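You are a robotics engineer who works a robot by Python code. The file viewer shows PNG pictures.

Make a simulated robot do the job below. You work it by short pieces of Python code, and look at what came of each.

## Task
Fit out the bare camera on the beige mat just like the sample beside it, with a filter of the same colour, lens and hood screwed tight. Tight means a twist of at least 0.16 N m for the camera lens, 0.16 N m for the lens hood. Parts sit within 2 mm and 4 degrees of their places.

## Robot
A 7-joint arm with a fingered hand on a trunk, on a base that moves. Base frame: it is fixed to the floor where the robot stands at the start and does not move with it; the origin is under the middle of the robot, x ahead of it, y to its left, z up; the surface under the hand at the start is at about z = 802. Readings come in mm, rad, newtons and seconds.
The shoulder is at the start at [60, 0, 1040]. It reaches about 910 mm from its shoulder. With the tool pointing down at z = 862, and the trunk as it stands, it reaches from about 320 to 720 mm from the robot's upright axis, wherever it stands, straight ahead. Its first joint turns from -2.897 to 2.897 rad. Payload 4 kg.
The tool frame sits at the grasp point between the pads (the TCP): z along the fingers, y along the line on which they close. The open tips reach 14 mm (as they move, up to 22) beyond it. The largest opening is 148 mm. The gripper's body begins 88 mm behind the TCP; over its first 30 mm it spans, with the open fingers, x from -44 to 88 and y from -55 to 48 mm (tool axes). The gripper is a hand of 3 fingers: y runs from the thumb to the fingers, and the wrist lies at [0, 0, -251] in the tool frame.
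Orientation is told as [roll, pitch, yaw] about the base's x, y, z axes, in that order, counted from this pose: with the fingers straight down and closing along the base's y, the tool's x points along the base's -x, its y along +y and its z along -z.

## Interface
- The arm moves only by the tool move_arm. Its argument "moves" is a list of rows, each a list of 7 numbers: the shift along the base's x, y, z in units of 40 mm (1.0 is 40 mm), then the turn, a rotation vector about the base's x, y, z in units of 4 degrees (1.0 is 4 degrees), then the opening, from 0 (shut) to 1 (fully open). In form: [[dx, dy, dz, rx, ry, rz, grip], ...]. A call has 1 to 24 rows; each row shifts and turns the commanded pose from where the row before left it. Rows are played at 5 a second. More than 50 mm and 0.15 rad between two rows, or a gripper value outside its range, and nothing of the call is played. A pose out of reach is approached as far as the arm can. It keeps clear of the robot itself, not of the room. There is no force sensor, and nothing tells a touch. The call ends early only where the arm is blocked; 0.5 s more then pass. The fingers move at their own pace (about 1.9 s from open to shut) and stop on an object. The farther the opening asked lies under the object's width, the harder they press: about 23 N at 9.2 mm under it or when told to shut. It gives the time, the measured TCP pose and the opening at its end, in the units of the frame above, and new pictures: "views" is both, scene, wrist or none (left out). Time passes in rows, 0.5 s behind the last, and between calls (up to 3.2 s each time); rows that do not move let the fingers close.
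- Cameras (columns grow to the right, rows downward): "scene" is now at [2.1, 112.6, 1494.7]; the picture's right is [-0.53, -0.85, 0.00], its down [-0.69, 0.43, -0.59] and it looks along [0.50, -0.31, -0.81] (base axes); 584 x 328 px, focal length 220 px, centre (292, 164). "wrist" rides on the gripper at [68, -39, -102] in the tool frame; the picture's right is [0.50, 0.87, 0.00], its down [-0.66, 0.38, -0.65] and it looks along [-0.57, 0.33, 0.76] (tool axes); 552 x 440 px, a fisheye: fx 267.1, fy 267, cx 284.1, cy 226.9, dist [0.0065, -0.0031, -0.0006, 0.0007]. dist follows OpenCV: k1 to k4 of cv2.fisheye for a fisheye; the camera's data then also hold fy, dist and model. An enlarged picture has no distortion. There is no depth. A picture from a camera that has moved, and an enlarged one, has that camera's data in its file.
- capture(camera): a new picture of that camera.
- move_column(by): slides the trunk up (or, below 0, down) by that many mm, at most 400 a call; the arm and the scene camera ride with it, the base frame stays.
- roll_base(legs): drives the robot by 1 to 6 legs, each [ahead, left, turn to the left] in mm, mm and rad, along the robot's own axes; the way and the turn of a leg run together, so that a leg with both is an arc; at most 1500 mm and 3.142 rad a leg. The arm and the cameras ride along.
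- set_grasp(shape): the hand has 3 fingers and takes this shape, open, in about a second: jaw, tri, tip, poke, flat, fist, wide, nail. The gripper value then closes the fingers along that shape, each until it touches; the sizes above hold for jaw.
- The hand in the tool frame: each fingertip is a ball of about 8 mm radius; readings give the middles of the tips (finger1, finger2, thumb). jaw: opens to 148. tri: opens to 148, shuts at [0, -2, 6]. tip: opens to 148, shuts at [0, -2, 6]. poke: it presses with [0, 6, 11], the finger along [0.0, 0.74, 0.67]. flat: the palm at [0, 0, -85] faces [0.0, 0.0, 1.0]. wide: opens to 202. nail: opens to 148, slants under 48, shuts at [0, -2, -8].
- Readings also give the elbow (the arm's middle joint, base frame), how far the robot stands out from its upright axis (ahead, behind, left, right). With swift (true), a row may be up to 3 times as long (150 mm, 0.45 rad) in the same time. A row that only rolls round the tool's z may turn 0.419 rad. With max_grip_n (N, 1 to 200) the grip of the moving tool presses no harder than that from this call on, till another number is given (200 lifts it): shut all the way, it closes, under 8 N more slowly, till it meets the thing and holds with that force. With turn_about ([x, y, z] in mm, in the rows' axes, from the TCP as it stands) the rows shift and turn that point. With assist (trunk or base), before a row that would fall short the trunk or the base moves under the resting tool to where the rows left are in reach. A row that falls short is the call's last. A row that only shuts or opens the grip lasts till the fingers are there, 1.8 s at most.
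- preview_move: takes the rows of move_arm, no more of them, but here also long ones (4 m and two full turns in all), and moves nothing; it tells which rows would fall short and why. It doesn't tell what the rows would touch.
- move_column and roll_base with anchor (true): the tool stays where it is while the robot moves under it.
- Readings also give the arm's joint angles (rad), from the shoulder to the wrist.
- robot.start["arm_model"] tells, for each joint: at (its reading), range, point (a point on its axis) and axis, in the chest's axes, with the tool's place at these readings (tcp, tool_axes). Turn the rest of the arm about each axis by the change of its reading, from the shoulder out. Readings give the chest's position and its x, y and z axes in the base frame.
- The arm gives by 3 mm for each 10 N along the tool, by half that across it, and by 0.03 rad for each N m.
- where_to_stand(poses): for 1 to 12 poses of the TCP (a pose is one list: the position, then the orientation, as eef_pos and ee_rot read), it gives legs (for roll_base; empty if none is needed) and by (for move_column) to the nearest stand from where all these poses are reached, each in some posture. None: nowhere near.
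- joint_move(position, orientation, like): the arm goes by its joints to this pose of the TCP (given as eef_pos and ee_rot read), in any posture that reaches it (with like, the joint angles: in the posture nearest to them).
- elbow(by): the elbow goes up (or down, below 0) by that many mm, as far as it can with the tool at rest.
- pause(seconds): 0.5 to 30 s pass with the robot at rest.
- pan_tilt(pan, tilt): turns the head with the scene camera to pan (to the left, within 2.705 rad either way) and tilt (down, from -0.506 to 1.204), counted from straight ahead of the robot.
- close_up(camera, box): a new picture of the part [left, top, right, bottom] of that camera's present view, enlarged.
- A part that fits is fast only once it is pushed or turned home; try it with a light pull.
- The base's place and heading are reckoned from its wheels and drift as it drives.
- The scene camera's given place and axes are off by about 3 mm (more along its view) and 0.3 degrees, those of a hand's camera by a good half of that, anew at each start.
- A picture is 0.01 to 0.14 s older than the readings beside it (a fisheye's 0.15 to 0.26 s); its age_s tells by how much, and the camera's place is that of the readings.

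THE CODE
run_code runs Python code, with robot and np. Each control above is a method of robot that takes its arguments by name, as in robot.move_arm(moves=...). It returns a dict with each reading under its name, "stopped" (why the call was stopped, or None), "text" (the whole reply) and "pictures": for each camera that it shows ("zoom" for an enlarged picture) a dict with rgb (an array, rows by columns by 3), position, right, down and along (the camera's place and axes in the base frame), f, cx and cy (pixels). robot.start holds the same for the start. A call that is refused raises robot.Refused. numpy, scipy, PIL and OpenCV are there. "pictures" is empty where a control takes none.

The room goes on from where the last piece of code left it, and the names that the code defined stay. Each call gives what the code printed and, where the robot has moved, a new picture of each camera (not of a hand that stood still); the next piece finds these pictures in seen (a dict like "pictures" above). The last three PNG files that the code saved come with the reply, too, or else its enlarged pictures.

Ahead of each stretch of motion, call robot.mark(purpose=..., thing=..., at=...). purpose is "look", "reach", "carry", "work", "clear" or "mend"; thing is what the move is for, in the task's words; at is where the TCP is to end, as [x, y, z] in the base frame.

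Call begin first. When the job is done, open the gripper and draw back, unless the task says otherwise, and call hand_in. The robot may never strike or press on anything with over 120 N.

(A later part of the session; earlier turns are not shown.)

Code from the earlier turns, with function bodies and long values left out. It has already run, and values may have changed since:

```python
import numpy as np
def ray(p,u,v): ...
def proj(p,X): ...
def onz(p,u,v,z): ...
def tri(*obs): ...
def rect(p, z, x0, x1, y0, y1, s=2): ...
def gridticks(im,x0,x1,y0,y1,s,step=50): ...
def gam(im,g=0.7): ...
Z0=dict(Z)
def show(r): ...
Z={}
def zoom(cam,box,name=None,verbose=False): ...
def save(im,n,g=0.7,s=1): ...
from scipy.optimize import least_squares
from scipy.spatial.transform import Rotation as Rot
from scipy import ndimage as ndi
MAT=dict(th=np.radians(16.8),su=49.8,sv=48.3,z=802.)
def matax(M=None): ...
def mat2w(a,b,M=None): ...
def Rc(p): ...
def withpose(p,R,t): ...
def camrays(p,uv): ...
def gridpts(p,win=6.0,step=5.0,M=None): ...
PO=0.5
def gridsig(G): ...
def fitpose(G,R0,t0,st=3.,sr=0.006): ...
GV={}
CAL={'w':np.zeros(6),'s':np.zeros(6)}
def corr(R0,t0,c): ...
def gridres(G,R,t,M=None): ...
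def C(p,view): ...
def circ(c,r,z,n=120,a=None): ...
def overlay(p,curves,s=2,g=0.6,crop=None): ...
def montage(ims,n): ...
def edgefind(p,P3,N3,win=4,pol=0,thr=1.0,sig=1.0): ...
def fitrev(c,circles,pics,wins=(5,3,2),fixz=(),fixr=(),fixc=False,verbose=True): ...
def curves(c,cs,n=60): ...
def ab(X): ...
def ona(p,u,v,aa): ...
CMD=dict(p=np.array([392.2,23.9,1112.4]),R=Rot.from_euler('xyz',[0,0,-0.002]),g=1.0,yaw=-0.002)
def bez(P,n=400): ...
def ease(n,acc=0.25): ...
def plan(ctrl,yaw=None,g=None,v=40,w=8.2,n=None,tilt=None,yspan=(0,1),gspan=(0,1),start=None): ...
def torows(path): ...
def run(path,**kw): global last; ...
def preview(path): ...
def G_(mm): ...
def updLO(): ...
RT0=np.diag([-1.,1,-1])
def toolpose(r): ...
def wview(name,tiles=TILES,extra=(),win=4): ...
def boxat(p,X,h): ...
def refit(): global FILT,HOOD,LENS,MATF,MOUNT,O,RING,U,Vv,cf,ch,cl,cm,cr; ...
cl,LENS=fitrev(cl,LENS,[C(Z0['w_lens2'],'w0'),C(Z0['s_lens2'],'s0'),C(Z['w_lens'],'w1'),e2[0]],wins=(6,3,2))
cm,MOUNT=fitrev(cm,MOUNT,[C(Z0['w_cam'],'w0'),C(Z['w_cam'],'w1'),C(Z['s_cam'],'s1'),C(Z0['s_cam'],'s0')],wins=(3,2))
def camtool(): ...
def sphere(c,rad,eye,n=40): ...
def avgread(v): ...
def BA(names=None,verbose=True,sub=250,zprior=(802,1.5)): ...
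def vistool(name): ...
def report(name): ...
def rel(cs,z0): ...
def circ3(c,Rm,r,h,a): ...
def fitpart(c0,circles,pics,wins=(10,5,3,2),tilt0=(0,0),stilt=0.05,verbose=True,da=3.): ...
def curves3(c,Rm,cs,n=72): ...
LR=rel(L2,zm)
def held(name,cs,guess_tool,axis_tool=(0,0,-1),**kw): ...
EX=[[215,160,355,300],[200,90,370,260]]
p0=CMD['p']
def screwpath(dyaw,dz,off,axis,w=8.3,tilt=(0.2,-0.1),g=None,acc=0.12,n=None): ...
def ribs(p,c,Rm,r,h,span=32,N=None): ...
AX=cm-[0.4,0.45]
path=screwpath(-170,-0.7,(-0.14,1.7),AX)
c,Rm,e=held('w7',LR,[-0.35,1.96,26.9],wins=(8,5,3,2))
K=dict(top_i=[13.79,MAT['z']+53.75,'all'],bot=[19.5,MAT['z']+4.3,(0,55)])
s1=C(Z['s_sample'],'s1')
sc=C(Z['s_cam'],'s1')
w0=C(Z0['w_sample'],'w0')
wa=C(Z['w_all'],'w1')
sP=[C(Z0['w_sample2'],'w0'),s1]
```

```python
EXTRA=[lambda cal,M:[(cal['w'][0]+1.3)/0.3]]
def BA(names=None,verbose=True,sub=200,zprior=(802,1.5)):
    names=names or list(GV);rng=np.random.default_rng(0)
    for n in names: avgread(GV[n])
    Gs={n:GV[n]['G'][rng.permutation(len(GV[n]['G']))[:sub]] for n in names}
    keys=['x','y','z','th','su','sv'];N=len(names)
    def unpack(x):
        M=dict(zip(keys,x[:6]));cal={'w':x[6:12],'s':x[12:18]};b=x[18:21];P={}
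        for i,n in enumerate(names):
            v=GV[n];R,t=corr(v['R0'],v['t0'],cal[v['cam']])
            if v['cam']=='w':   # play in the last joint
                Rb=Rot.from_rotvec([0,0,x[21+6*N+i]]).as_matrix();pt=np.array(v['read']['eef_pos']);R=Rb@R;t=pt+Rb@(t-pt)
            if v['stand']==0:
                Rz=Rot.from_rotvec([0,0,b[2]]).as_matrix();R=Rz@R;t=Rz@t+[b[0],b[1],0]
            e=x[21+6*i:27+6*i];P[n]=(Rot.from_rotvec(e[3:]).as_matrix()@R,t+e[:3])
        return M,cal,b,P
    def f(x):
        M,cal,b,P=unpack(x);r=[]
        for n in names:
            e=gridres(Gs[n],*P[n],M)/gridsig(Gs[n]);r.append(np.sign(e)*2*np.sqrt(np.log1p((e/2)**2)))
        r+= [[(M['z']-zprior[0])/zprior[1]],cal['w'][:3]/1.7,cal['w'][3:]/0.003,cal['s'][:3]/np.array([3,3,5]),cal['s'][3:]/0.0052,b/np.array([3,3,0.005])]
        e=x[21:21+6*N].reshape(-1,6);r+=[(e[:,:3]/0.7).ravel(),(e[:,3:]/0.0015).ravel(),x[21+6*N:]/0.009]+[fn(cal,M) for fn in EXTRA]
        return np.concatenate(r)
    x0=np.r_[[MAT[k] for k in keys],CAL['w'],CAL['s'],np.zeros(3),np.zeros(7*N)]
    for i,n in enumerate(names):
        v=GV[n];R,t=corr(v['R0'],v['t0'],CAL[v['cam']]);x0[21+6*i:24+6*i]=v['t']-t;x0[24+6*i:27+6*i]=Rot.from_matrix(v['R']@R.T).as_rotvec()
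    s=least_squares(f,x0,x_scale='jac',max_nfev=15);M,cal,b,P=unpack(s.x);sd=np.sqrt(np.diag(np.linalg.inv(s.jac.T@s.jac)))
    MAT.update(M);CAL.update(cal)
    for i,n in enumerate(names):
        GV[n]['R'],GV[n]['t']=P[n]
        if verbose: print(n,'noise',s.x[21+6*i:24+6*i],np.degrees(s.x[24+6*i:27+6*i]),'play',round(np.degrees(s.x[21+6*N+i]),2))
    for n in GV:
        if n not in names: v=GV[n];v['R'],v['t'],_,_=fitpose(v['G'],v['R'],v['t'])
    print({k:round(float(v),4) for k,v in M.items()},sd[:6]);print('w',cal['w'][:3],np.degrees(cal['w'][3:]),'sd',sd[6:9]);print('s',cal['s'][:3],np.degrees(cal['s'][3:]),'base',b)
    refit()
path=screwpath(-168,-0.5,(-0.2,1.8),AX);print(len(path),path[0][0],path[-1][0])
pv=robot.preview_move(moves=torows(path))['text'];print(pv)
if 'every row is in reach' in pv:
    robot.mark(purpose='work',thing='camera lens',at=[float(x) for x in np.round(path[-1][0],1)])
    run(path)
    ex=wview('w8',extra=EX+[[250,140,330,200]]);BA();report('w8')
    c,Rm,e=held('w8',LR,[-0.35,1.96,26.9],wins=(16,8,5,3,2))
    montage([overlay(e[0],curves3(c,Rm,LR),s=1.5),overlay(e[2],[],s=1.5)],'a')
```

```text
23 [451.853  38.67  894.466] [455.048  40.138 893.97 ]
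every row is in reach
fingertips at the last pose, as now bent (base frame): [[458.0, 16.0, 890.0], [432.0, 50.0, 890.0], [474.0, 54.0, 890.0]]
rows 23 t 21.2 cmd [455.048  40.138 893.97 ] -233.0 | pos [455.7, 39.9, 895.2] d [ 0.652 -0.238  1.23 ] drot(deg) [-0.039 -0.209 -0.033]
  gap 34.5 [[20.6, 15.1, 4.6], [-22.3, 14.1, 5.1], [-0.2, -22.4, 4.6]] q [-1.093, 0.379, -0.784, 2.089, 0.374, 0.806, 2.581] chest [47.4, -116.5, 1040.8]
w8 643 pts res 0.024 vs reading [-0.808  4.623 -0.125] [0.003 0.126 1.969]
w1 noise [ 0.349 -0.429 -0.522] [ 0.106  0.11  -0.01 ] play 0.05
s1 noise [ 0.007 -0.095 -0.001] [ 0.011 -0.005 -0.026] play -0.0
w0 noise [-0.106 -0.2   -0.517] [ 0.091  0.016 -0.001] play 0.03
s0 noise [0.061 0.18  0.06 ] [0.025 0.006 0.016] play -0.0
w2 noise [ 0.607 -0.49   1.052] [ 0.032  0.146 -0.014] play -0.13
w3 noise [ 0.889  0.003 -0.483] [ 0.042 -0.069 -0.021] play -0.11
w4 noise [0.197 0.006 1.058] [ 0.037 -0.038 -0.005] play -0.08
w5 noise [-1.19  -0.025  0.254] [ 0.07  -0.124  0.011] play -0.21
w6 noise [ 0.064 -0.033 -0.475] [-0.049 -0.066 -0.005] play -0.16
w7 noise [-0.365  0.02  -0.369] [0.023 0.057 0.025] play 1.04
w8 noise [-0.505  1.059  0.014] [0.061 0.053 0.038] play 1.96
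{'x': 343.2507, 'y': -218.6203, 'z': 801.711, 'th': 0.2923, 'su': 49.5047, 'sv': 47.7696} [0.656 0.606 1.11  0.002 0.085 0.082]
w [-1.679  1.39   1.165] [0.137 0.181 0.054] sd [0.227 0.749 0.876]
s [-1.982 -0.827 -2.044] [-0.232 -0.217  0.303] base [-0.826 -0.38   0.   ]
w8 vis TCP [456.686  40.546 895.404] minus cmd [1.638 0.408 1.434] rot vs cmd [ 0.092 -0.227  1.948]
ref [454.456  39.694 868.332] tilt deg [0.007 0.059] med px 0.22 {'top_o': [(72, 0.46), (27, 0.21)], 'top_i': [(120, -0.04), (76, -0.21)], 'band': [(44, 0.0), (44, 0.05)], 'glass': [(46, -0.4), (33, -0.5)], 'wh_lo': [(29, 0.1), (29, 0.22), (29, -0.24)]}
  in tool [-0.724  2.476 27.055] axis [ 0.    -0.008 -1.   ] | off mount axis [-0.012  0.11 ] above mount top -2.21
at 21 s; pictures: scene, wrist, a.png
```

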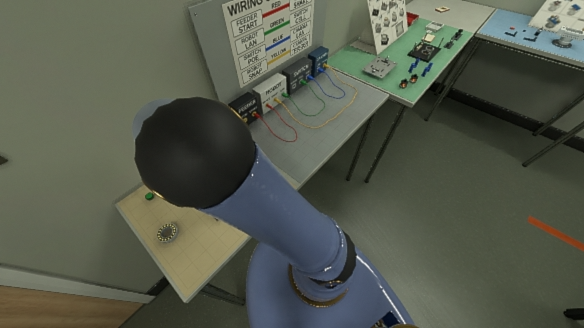

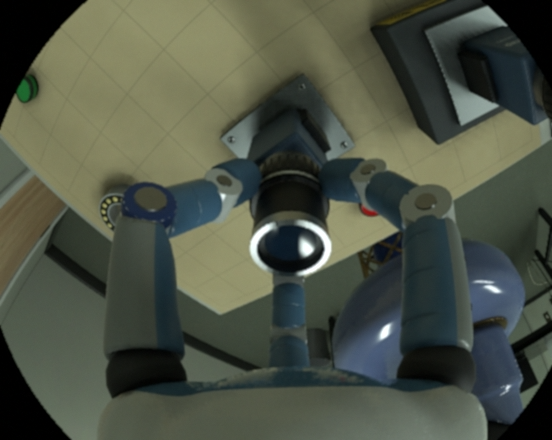

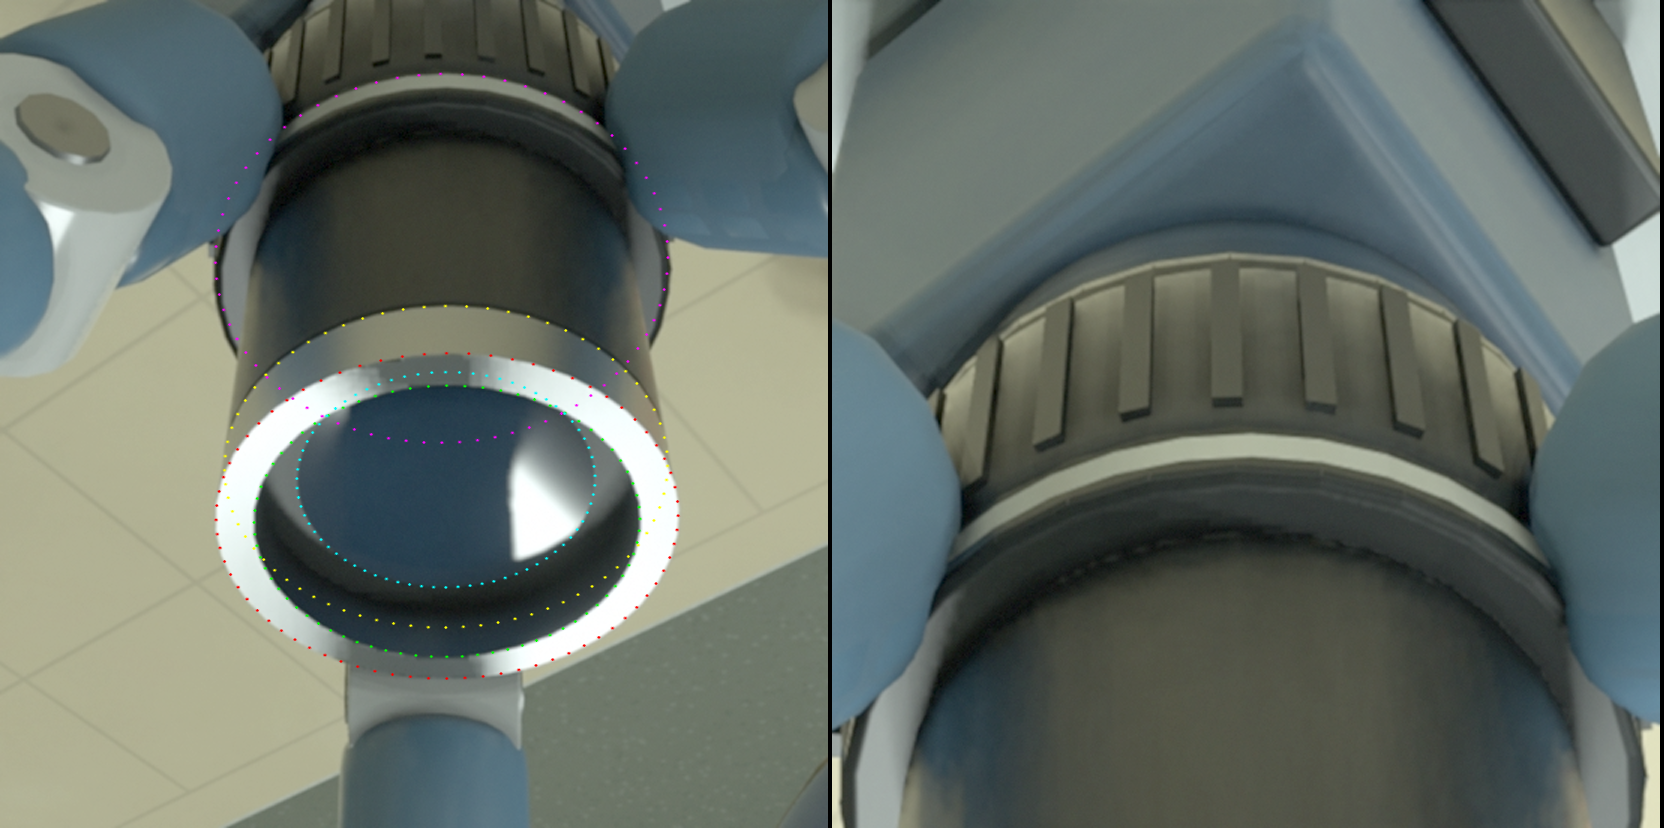

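```python
offs=np.array([report(n) for n in ('w4','w5','w6','w7','w8')]);print(cm,offs.mean(0))
AX=cm-offs.mean(0)[:2];print(AX)
def lastof(path): return path[-1]
def rollpath(dyaw,start=None,w=22,acc=0.15,g=None):
    S=start or (CMD['p'],CMD['R'],CMD['g'],CMD['yaw'])
    for k in range(1,90):
        s=ease(k,acc)
        if np.diff(np.r_[0,s]).max()*abs(dyaw)<=w: break
    return [(S[0],S[1]*Rot.from_rotvec([0,0,np.radians(dyaw)*x]),S[2] if g is None else g,S[3]+np.radians(dyaw)*x) for x in s]
def hold(S=None,g=None,n=1):
    S=S or (CMD['p'],CMD['R'],CMD['g'],CMD['yaw']);return [(S[0],S[1],S[2] if g is None else g,S[3])]*n
path=hold(g=G_(54))
path+=plan([np.r_[AX,888.5]],yaw=-233+12,tilt=(0,0),n=2,start=path[-1])
path+=rollpath(326,start=path[-1],w=23,acc=0.1)
path+=hold(path[-1],g=0,n=3)
print(len(path));pv=robot.preview_move(moves=torows(path))['text'];print(pv)
if 'every row is in reach' in pv:
    robot.mark(purpose='work',thing='camera lens',at=[float(x) for x in np.round(path[-1][0],1)])
    run(path)
    EX=[[215,170,355,310],[200,90,370,260],[250,140,330,200]]
    ex=wview('w9',extra=EX);report('w9')
    c,Rm,e=held('w9',LR,[0,0,20.2],wins=(20,10,5,3,2))
    montage([overlay(e[0],curves3(c,Rm,LR),s=1.5),overlay(e[2],[],s=1.5)],'a')
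```

```text
w4 vis TCP [453.737  38.829 900.895] minus cmd [1.173 0.004 0.725] rot vs cmd [-0.279  0.011  0.027]
w5 vis TCP [455.798  39.426 899.06 ] minus cmd [ 0.734  0.002 -0.31 ] rot vs cmd [-0.102  0.179 -0.091]
w6 vis TCP [456.892  39.409 896.407] minus cmd [1.228 0.035 1.237] rot vs cmd [-0.078  0.176  0.002]
w7 vis TCP [452.451  39.268 895.857] minus cmd [0.561 0.645 1.387] rot vs cmd [0.078 0.022 1.178]
w8 vis TCP [456.686  40.546 895.404] minus cmd [1.638 0.408 1.434] rot vs cmd [ 0.092 -0.227  1.948]
[454.469  39.584] [1.067 0.219 0.895]
[453.402  39.365]
22
every row is in reach
fingertips at the last pose, as now bent (base frame): [[446.0, 16.0, 885.0], [436.0, 57.0, 885.0], [476.0, 46.0, 885.0]]
rows 22 t 28.4 cmd [453.402  39.365 888.5  ] 105.0 | pos [454.1, 39.4, 888.0] d [ 0.698  0.035 -0.5  ] drot(deg) [-0.059  0.221 -0.149]
  gap 35.4 [[20.7, 13.8, 4.8], [-21.3, 12.9, 6.2], [-0.4, -25.6, 6.0]] q [-0.07, 0.319, 0.403, 2.094, -0.178, 0.764, -2.815] chest [47.8, -116.4, 1040.6]
w9 654 pts res 0.026 vs reading [-1.006  0.171 -0.437] [ 0.098  0.003 -0.11 ]
w9 vis TCP [454.852  39.934 888.633] minus cmd [1.45  0.568 0.133] rot vs cmd [-0.078  0.155 -0.237]
ref [454.464  39.76  868.267] tilt deg [-0.007  0.07 ] med px 0.22 {'top_o': [(74, 0.25), (14, 0.22)], 'top_i': [(120, 0.05), (60, -0.17)], 'band': [(44, 0.05), (44, 0.01)], 'glass': [(50, -0.47), (12, -0.66)], 'wh_lo': [(30, 0.08), (30, 0.17), (30, -0.42)]}
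  in tool [ 0.057  0.359 20.368] axis [ 0.001  0.002 -1.   ] | off mount axis [-0.005  0.176] above mount top -2.27
at 28 s; pictures: scene, wrist, a.png
```

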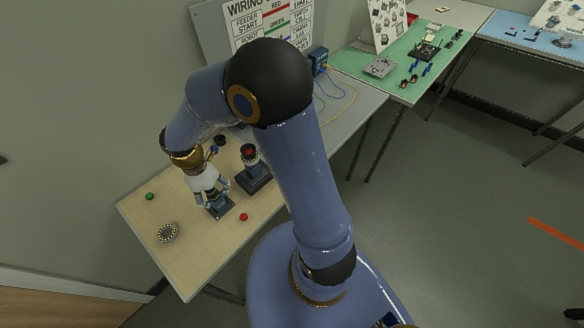

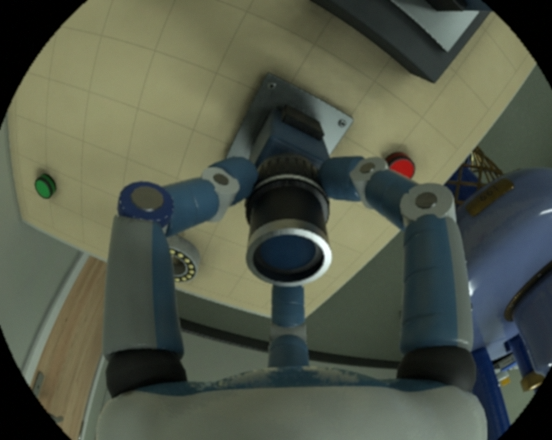

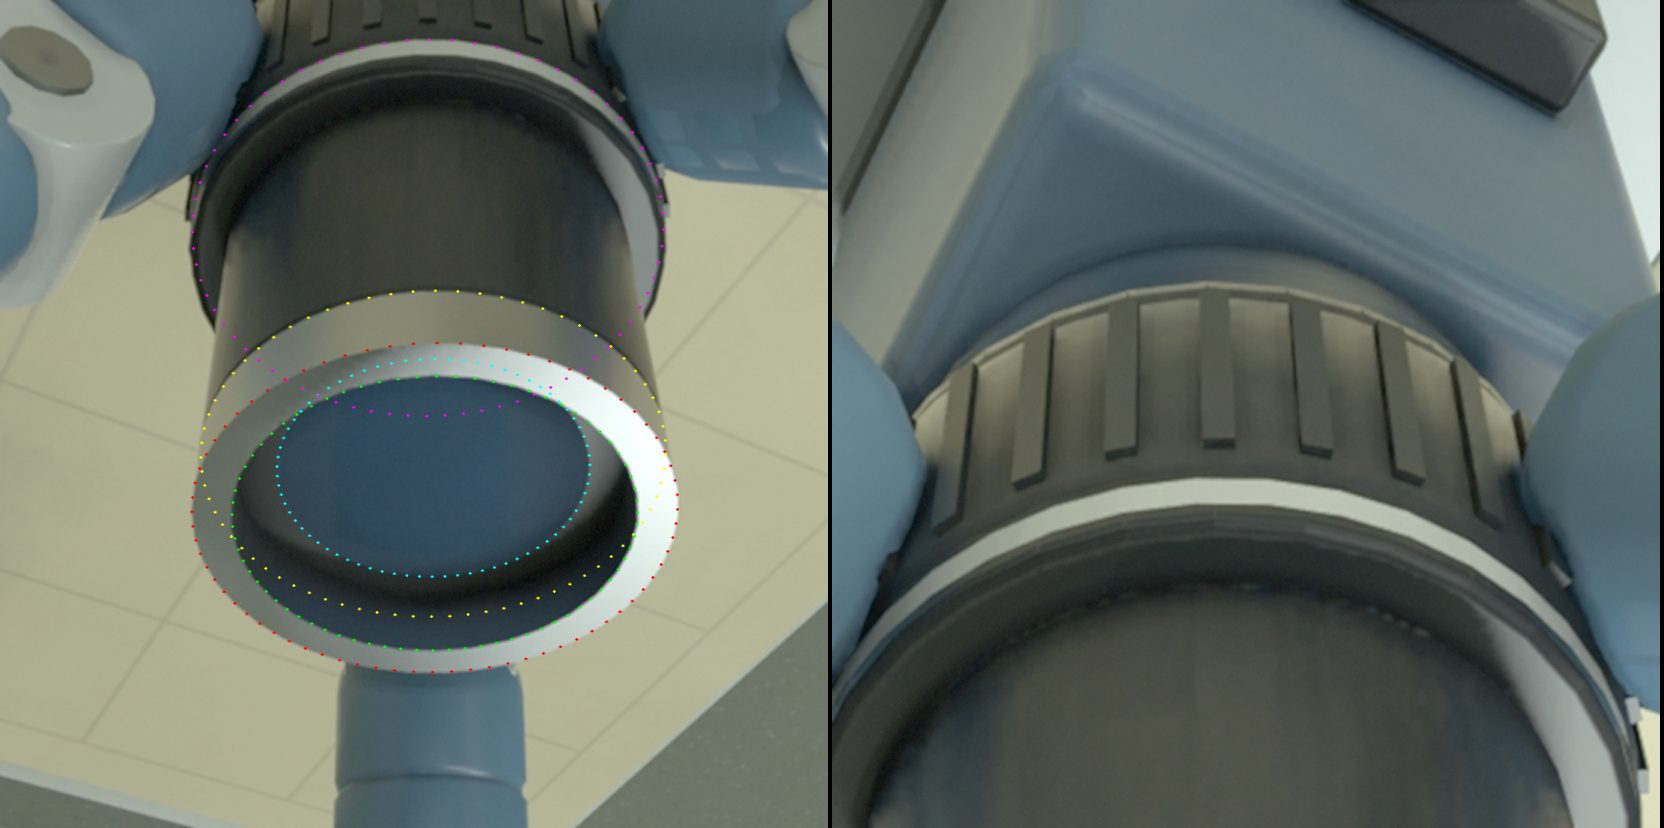

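```python
def ribphase(p,c,Rm,r=20.1,h=np.arange(10,17,1.),per=None,span=30):
    a,a0,pr=ribs(p,c,Rm,r,h,span)
    d=np.abs(ndi.gaussian_filter1d(pr,1.5,order=1));d=d-d.mean()
    w=np.hanning(len(a))
    if per is None:
        Ns=np.arange(20,45,0.25);sc=[abs((d*w*np.exp(1j*N*np.radians(a))).sum()) for N in Ns];print('ribs',Ns[np.argmax(sc)]);N=round(Ns[np.argmax(sc)])
    else: N=per
    ph=np.degrees(np.angle((d*w*np.exp(1j*N*np.radians(a))).sum()))/N
    return ph%(360/N),N
print(ribphase(e[2],c,Rm))
path=plan([CMD['p']+[-0.2,-0.2,-0.7]],yaw=105-5,n=1)
path+=rollpath(-345,start=path[-1],w=17.6,acc=0.1)+[]
path+=hold(path[-1],n=24-len(path)) if len(path)<24 else []
print(len(path));pv=robot.preview_move(moves=torows(path))['text'];print(pv)
if 'every row is in reach' in pv:
    robot.mark(purpose='work',thing='camera lens',at=[float(x) for x in np.round(path[-1][0],1)])
    run(path)
    ex=wview('w10',extra=EX);report('w10')
    c,Rm,e=held('w10',LR,[0,0.3,20.4],wins=(20,10,5,3,2));print(ribphase(e[2],c,Rm))
    montage([overlay(e[0],curves3(c,Rm,LR),s=1.5),overlay(e[2],[],s=1.5)],'a')
```

```text
ribs 34.0
(np.float64(8.414275759770785), 34)
24
every row is in reach
fingertips at the last pose, as now bent (base frame): [[451.0, 15.0, 884.0], [433.0, 53.0, 883.0], [477.0, 50.0, 883.0]]
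rows 24 t 33.3 cmd [453.202  39.165 887.8  ] -245.0 | pos [454.3, 40.3, 889.1] d [1.098 1.135 1.3  ] drot(deg) [ 0.204 -0.031  0.164]
  gap 35.3 [[21.3, 11.6, 5.2], [-20.8, 12.9, 4.5], [-0.4, -25.6, 6.0]] q [-1.119, 0.403, -0.819, 2.1, 0.417, 0.801, 2.747] chest [47.7, -116.4, 1040.5]
w10 658 pts res 0.027 vs reading [ 0.818  4.455 -0.549] [0.027 0.053 3.195]
w10 vis TCP [454.614  39.84  888.413] minus cmd [1.412 0.675 0.613] rot vs cmd [ 0.244 -0.017  3.346]
ref [454.448  39.774 867.499] tilt deg [0.015 0.054] med px 0.21 {'top_o': [(73, 0.32), (15, 0.1)], 'top_i': [(120, 0.04), (61, -0.08)], 'band': [(44, 0.03), (44, -0.02)], 'glass': [(51, -0.54), (14, -0.6)], 'wh_lo': [(30, 0.12), (30, 0.18), (30, -0.24)]}
  in tool [ 0.056  0.222 20.914] axis [-0.003 -0.003 -1.   ] | off mount axis [-0.02   0.189] above mount top -3.04
ribs 34.25
(np.float64(1.8245434090432378), 34)
at 33 s; pictures: scene, wrist, a.png
```

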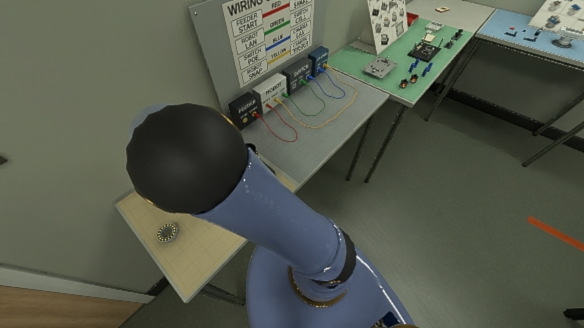

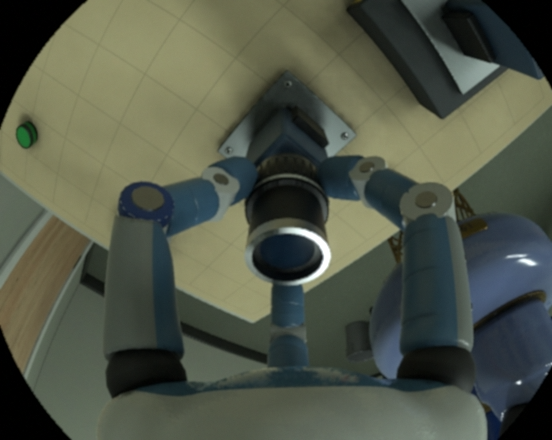

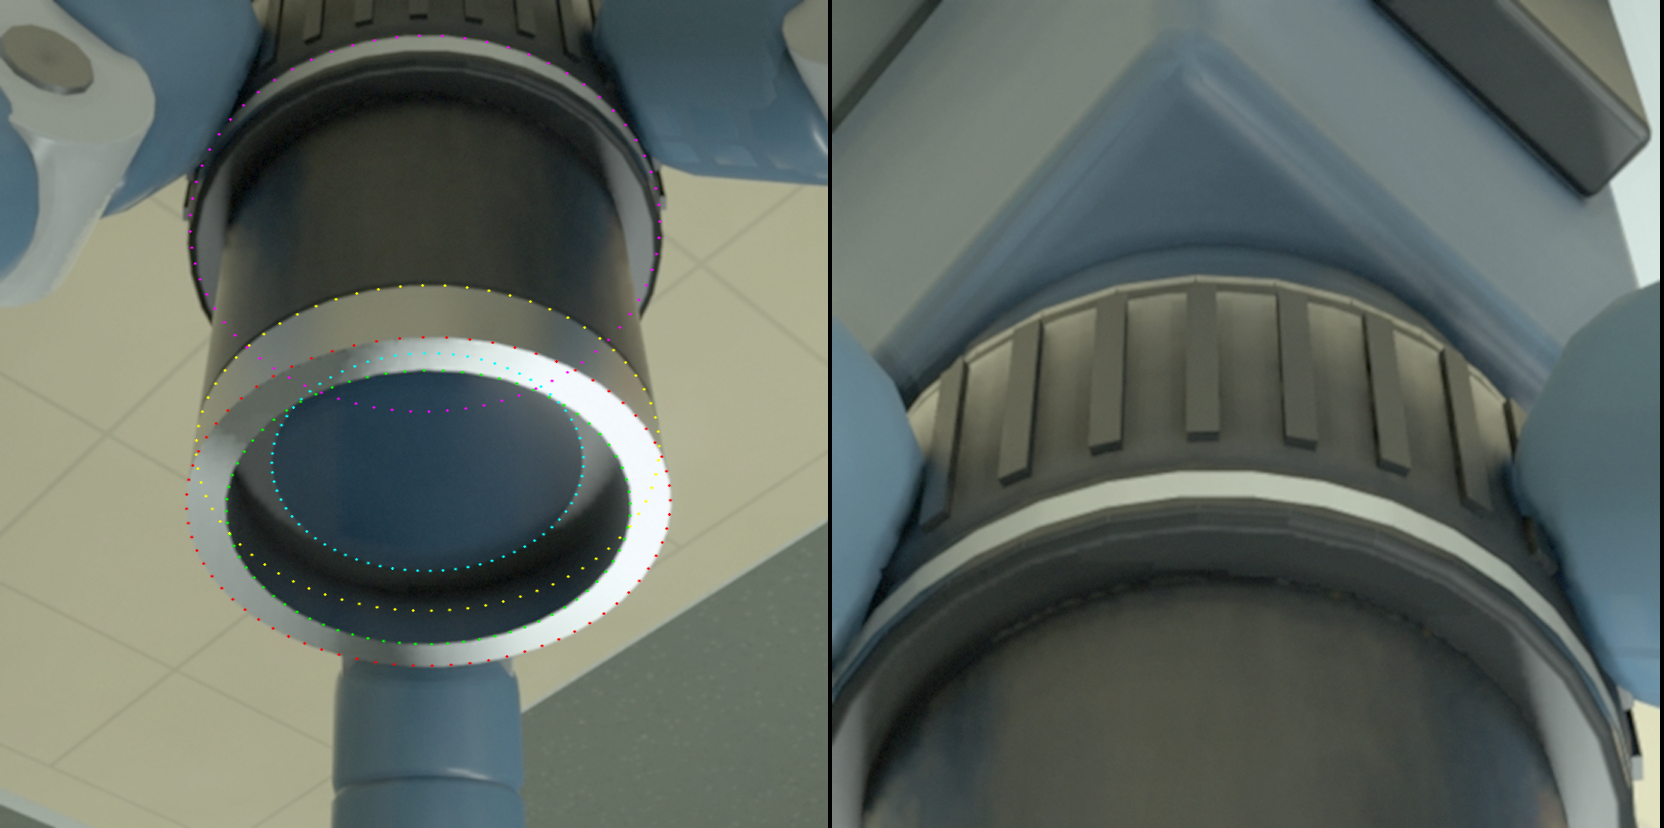

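```python
def regrip(gap,dyaw,dz=0,dxy=(0,0),settle=2):
    path=hold(g=G_(gap))
    if dz or any(dxy):
        path+=plan([CMD['p']+[*dxy,dz]],yaw=np.degrees(CMD['yaw'])+7,n=1,start=path[-1]);dyaw-=7
    path+=rollpath(dyaw,start=path[-1],w=23,acc=0.1)
    return path+hold(path[-1],g=0,n=settle)
def measure(name,cs,guess,extra=None,ribk=None,img='a',wins=(20,10,5,3,2)):
    wview(name,extra=extra or EX);report(name)
    c,Rm,e=held(name,cs,guess,wins=wins)
    Rt,pt=vistool(name);yv=np.degrees(Rot.from_matrix(Rt@RT0.T).as_euler('xyz')[2])
    ph,N=ribphase(e[-1],c,Rm,**(ribk or dict(per=34)));print('  rib phase world',round(ph,2),'in hand',round((ph-yv)%(360/N),2),'of',round(360/N,2))
    if img: montage([overlay(e[0],curves3(c,Rm,cs),s=1.5),overlay(e[-1],[],s=1.5)],img)
    return c,Rm,e
robot.mark(purpose='work',thing='camera lens',at=[454.5,39.6,887.5])
path=regrip(50,350,dz=-0.5,dxy=(-0.1,-0.1));print(len(path));run(path)
c,Rm,e=measure('w11',LR,[0,0.2,20.3],img=None)
path=rollpath(-350,w=17.6,acc=0.1);path+=hold(path[-1],n=24-len(path));print(len(path));run(path)
c,Rm,e=measure('w12',LR,[0,0.2,20.9])
```

```text
21
rows 21 t 39.6 cmd [453.102  39.065 887.3  ] 105.0 | pos [454.4, 40.5, 889.5] d [1.298 1.435 2.2  ] drot(deg) [-0.151 -0.1   -0.034]
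  gap 34.2 [[21.0, 11.5, 6.5], [-21.7, 11.9, 6.1], [-0.4, -25.6, 6.0]] q [-0.059, 0.318, 0.417, 2.096, -0.188, 0.763, -2.808] chest [48.7, -117.3, 1040.2]
w11 658 pts res 0.025 vs reading [-0.638  0.413 -0.567] [-0.066  0.029 -0.114]
w11 vis TCP [454.644  39.836 888.705] minus cmd [1.542 0.771 1.405] rot vs cmd [-0.179 -0.06  -0.072]
ref [454.464  39.757 867.485] tilt deg [0.007 0.073] med px 0.21 {'top_o': [(74, 0.26), (17, 0.07)], 'top_i': [(120, 0.05), (63, -0.16)], 'band': [(44, 0.02), (44, -0.01)], 'glass': [(49, -0.4), (14, -0.64)], 'wh_lo': [(30, 0.12), (30, 0.18), (30, -0.28)]}
  in tool [-0.04   0.198 21.22 ] axis [ 0.004 -0.001 -1.   ] | off mount axis [-0.004  0.173] above mount top -3.05
  rib phase world 7.8 in hand 8.76 of 10.59
24
rows 24 t 44.7 cmd [453.102  39.065 887.3  ] -245.0 | pos [454.4, 40.3, 889.1] d [1.298 1.235 1.8  ] drot(deg) [-0.232 -0.045  0.05 ]
  gap 34.6 [[21.3, 12.0, 5.2], [-21.7, 11.9, 6.1], [-0.4, -25.6, 6.0]] q [-1.1, 0.394, -0.789, 2.096, 0.384, 0.799, 2.78] chest [48.7, -117.3, 1040.3]
w12 661 pts res 0.026 vs reading [-1.249  0.491 -0.038] [ 0.005  0.043 -0.137]
w12 vis TCP [454.651  39.744 888.199] minus cmd [1.549 0.678 0.899] rot vs cmd [-0.248 -0.061 -0.057]
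ref [454.464  39.759 866.709] tilt deg [-0.002  0.049] med px 0.21 {'top_o': [(74, 0.36), (17, 0.33)], 'top_i': [(120, 0.01), (64, -0.11)], 'band': [(44, 0.04), (44, -0.01)], 'glass': [(50, -0.48), (16, -0.64)], 'wh_lo': [(30, 0.07), (30, 0.14), (30, -0.43)]}
  in tool [-0.187  0.144 21.49 ] axis [ 0.005  0.    -1.   ] | off mount axis [-0.005  0.175] above mount top -3.83
  rib phase world 7.74 in hand 9.26 of 10.59
at 45 s; pictures: scene, wrist, a.png
```

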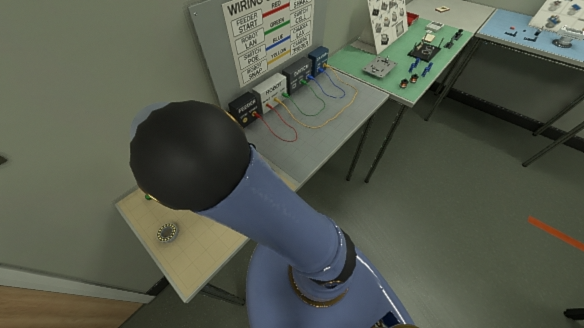

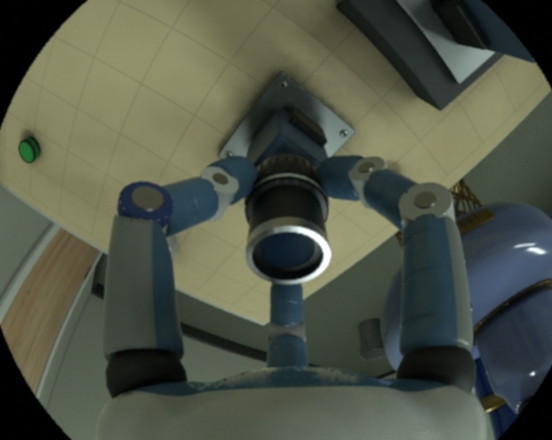

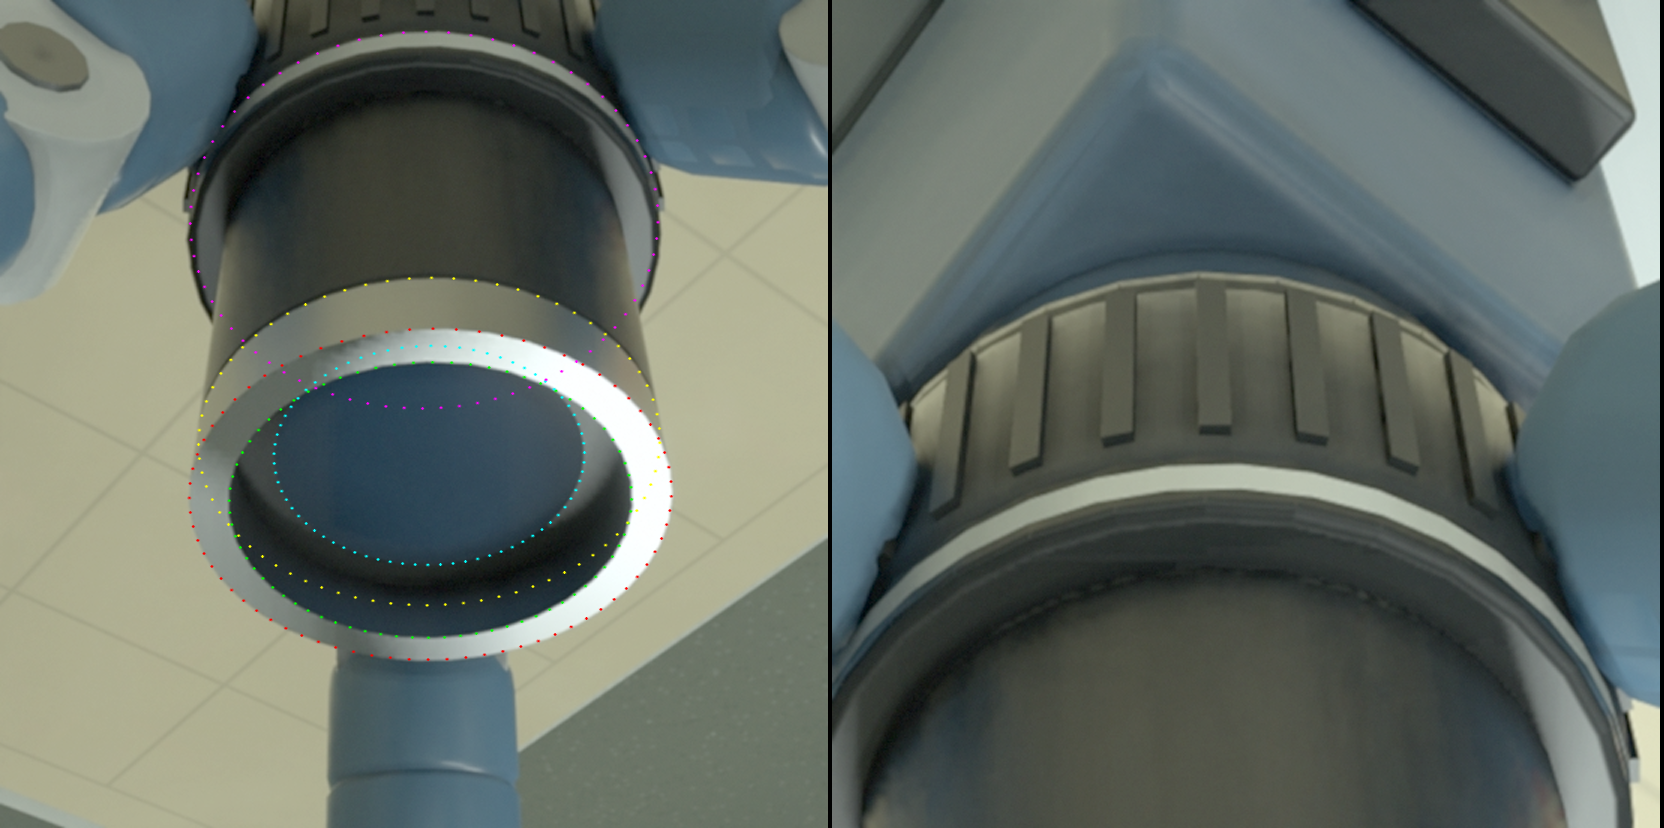

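```python
path=regrip(50,300,dz=-0.5);run(path)
c,Rm,e=measure('w13',LR,[0,0.2,21.3],img=None)
path=rollpath(-130,w=11,acc=0.15);path+=hold(path[-1],n=1);print(len(path));run(path)
c,Rm,e=measure('w14',LR,[0,0.2,21.3])
```

```text
rows 19 t 50.8 cmd [453.102  39.065 886.8  ] 55.0 | pos [454.3, 40.2, 889.1] d [1.198 1.135 2.3  ] drot(deg) [ 0.075 -0.192 -0.054]
  gap 33.6 [[21.3, 12.0, 5.2], [-21.2, 13.2, 5.5], [-0.4, -25.6, 6.0]] q [-0.192, 0.304, 0.264, 2.1, -0.117, 0.749, -1.998] chest [48.9, -117.3, 1039.8]
w13 686 pts res 0.028 vs reading [-0.989  0.437 -0.628] [ 0.003  0.037 -0.146]
w13 vis TCP [454.616  39.181 888.199] minus cmd [1.514 0.116 1.399] rot vs cmd [-0.067 -0.133 -0.199]
ref [454.621  39.809 866.721] tilt deg [0.077 0.018] med px 0.18 {'top_o': [(72, 0.05), (17, -0.11)], 'top_i': [(120, 0.16), (63, -0.09)], 'band': [(44, -0.02), (44, -0.05)], 'glass': [(54, -0.44), (15, -0.11)], 'wh_lo': [(30, 0.07), (30, 0.19), (30, -0.31)]}
  in tool [-0.508  0.413 21.477] axis [ 0.001 -0.004 -1.   ] | off mount axis [0.152 0.224] above mount top -3.82
  rib phase world 0.23 in hand 8.96 of 10.59
15
rows 15 t 53.9 cmd [453.102  39.065 886.8  ] -75.0 | pos [452.4, 38.9, 889.8] d [-0.702 -0.165  3.   ] drot(deg) [-0.1    0.151  0.344]
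  gap 33.9 [[23.1, 10.9, 4.6], [-23.0, 11.1, 5.5], [0.1, -23.0, 5.4]] q [-0.574, 0.298, -0.171, 2.098, 0.072, 0.752, 0.091] chest [46.5, -117.2, 1040.3]
w14 651 pts res 0.03 vs reading [-3.353 -2.871 -0.699] [-0.067 -0.103  2.26 ]
w14 vis TCP [452.572  38.588 888.901] minus cmd [-0.53  -0.478  2.101] rot vs cmd [-0.089  0.082  2.735]
ref [454.609  39.514 866.645] tilt deg [-0.076 -0.021] med px 0.18 {'top_o': [(74, 0.28), (18, 0.16)], 'top_i': [(120, 0.07), (64, -0.12)], 'band': [(44, -0.01), (44, -0.08)], 'glass': [(54, -0.45), (18, -0.17)], 'wh_lo': [(30, 0.08), (30, 0.14), (30, -0.39)]}
  in tool [ 0.286  2.263 22.252] axis [ 0.    -0.002 -1.   ] | off mount axis [ 0.14  -0.071] above mount top -3.9
  rib phase world 10.22 in hand 8.36 of 10.59
at 54 s; pictures: scene, wrist, a.png
```

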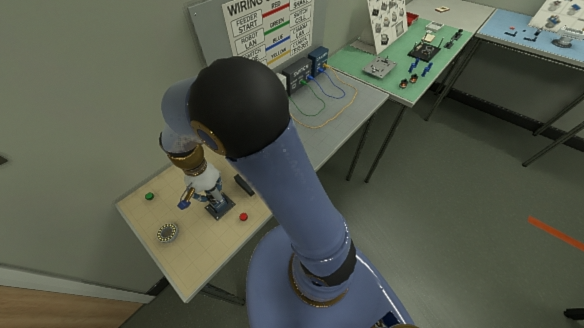

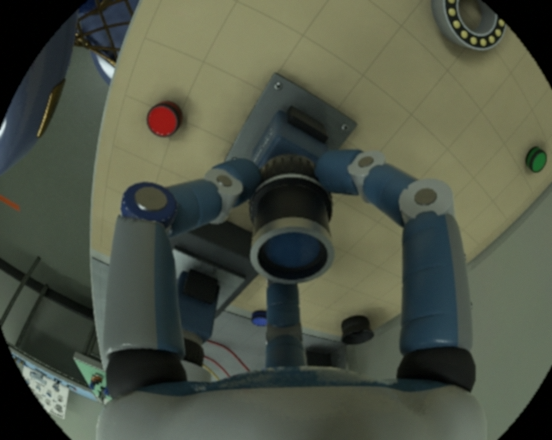

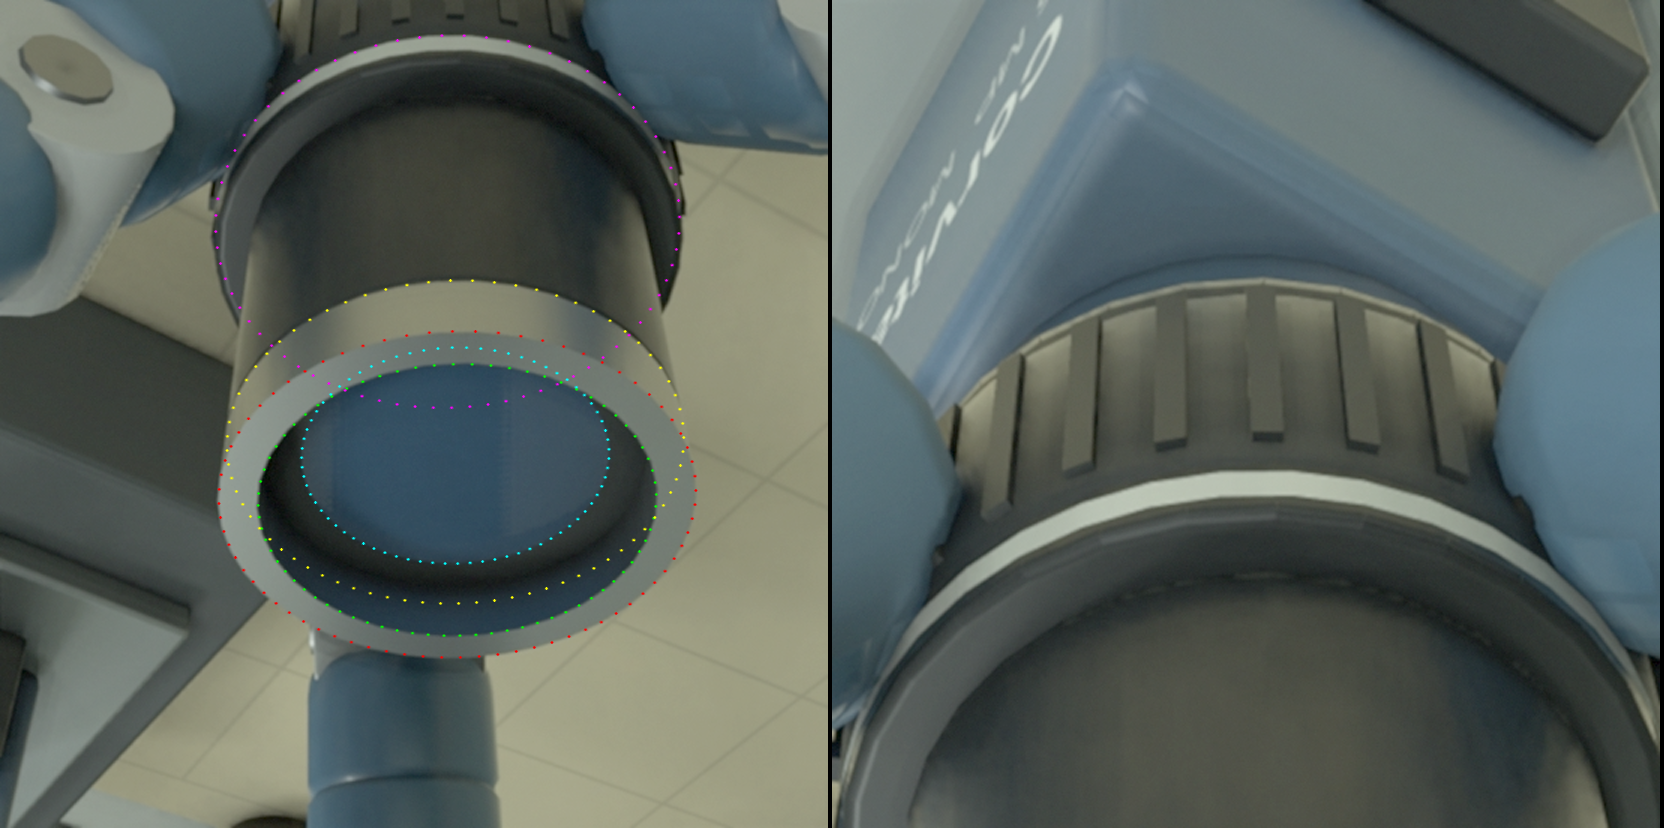

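```python
last=robot.pause(seconds=0.5);show(last);print(np.degrees(last['ee_rot']))
c,Rm,e=measure('w15',LR,[0.28,2.2,22.2],img=None)
```

```text
{'stopped': None, 't': 54.4, 'eef_pos': [452.4, 38.9, 889.8], 'ee_rot': [-0.003, -0.004, -1.304], 'finger_gap': 33.9, 'fingertips': [[23.1, 10.9, 4.6], [-23.0, 11.1, 5.5], [0.1, -23.0, 5.4]], 'joint angles': [-0.576, 0.298, -0.171, 2.098, 0.07, 0.752, 0.093], 'robot x, y, heading': [46.4, -117.1, -0.002], 'chest position': [46.6, -117.1, 1040.3]}
[ -0.172  -0.229 -74.714]
w15 646 pts res 0.028 vs reading [-1.133 -0.171 -0.833] [-0.074 -0.072 -0.168]
w15 vis TCP [452.507  38.913 888.71 ] minus cmd [-0.595 -0.152  1.91 ] rot vs cmd [-0.153  0.104  0.237]
ref [454.598  39.511 866.645] tilt deg [-0.079 -0.005] med px 0.17 {'top_o': [(74, 0.27), (16, 0.15)], 'top_i': [(120, 0.07), (63, -0.11)], 'band': [(44, -0.01), (44, -0.06)], 'glass': [(54, -0.46), (16, -0.16)], 'wh_lo': [(30, 0.04), (30, 0.16), (30, -0.39)]}
  in tool [ 0.074  2.229 22.06 ] axis [-0.001 -0.002 -1.   ] | off mount axis [ 0.13  -0.073] above mount top -3.9
  rib phase world 9.82 in hand 10.47 of 10.59
at 54 s; pictures: scene, wrist, 215_zoom.png, 216_zoom.png, 217_zoom.png
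```

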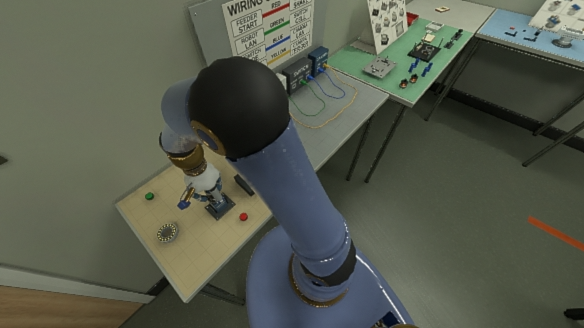

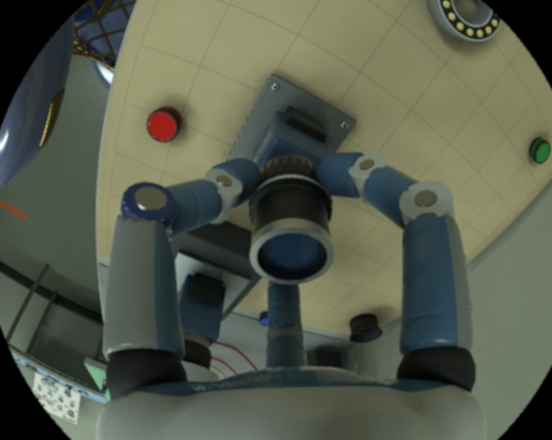

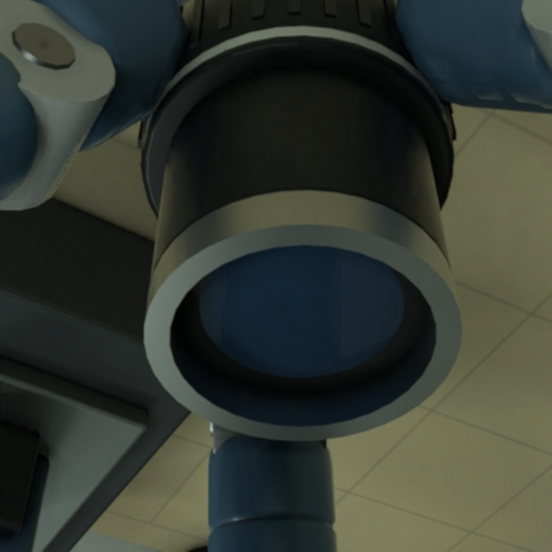

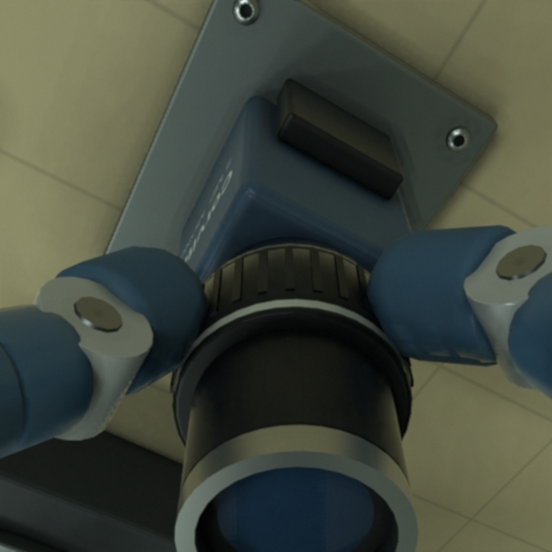

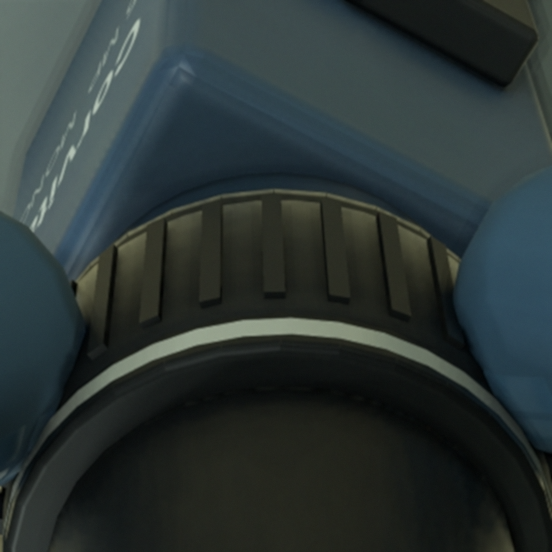

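```python
path=hold(n=2);path+=rollpath(-30,start=path[-1],w=6,acc=0.2);path+=hold(path[-1],n=2);print(len(path));run(path,max_grip_n=22)
c,Rm,e=measure('w16',LR,[0.1,2.2,22.2])
```

```text
11
rows 11 t 57.1 cmd [453.102  39.065 886.8  ] -105.0 | pos [452.0, 41.2, 888.2] d [-1.102  2.135  1.4  ] drot(deg) [-0.068  0.195  1.123]
  gap 33.5 [[23.2, 3.4, 3.4], [-18.5, 18.0, 5.4], [0.5, -20.9, 5.8]] q [-0.654, 0.305, -0.258, 2.098, 0.112, 0.756, 0.569] chest [47.4, -116.8, 1041.2]
w16 611 pts res 0.022 vs reading [-2.384  1.039  0.741] [-0.084 -0.016 -0.126]
w16 vis TCP [451.463  41.033 888.244] minus cmd [-1.639  1.968  1.444] rot vs cmd [-0.069  0.233  0.92 ]
ref [454.517  39.485 866.622] tilt deg [-0.061  0.038] med px 0.24 {'top_o': [(74, 0.6), (12, 0.48)], 'top_i': [(120, -0.08), (58, -0.18)], 'band': [(44, 0.04), (44, -0.05)], 'glass': [(49, -0.53), (7, 0.29)], 'wh_lo': [(27, 0.06), (27, 0.09), (26, -0.36)]}
  in tool [-0.711  3.418 21.612] axis [-0.001 -0.003 -1.   ] | off mount axis [ 0.049 -0.099] above mount top -3.92
  rib phase world 6.28 in hand 4.47 of 10.59
at 57 s; pictures: scene, wrist, a.png
```

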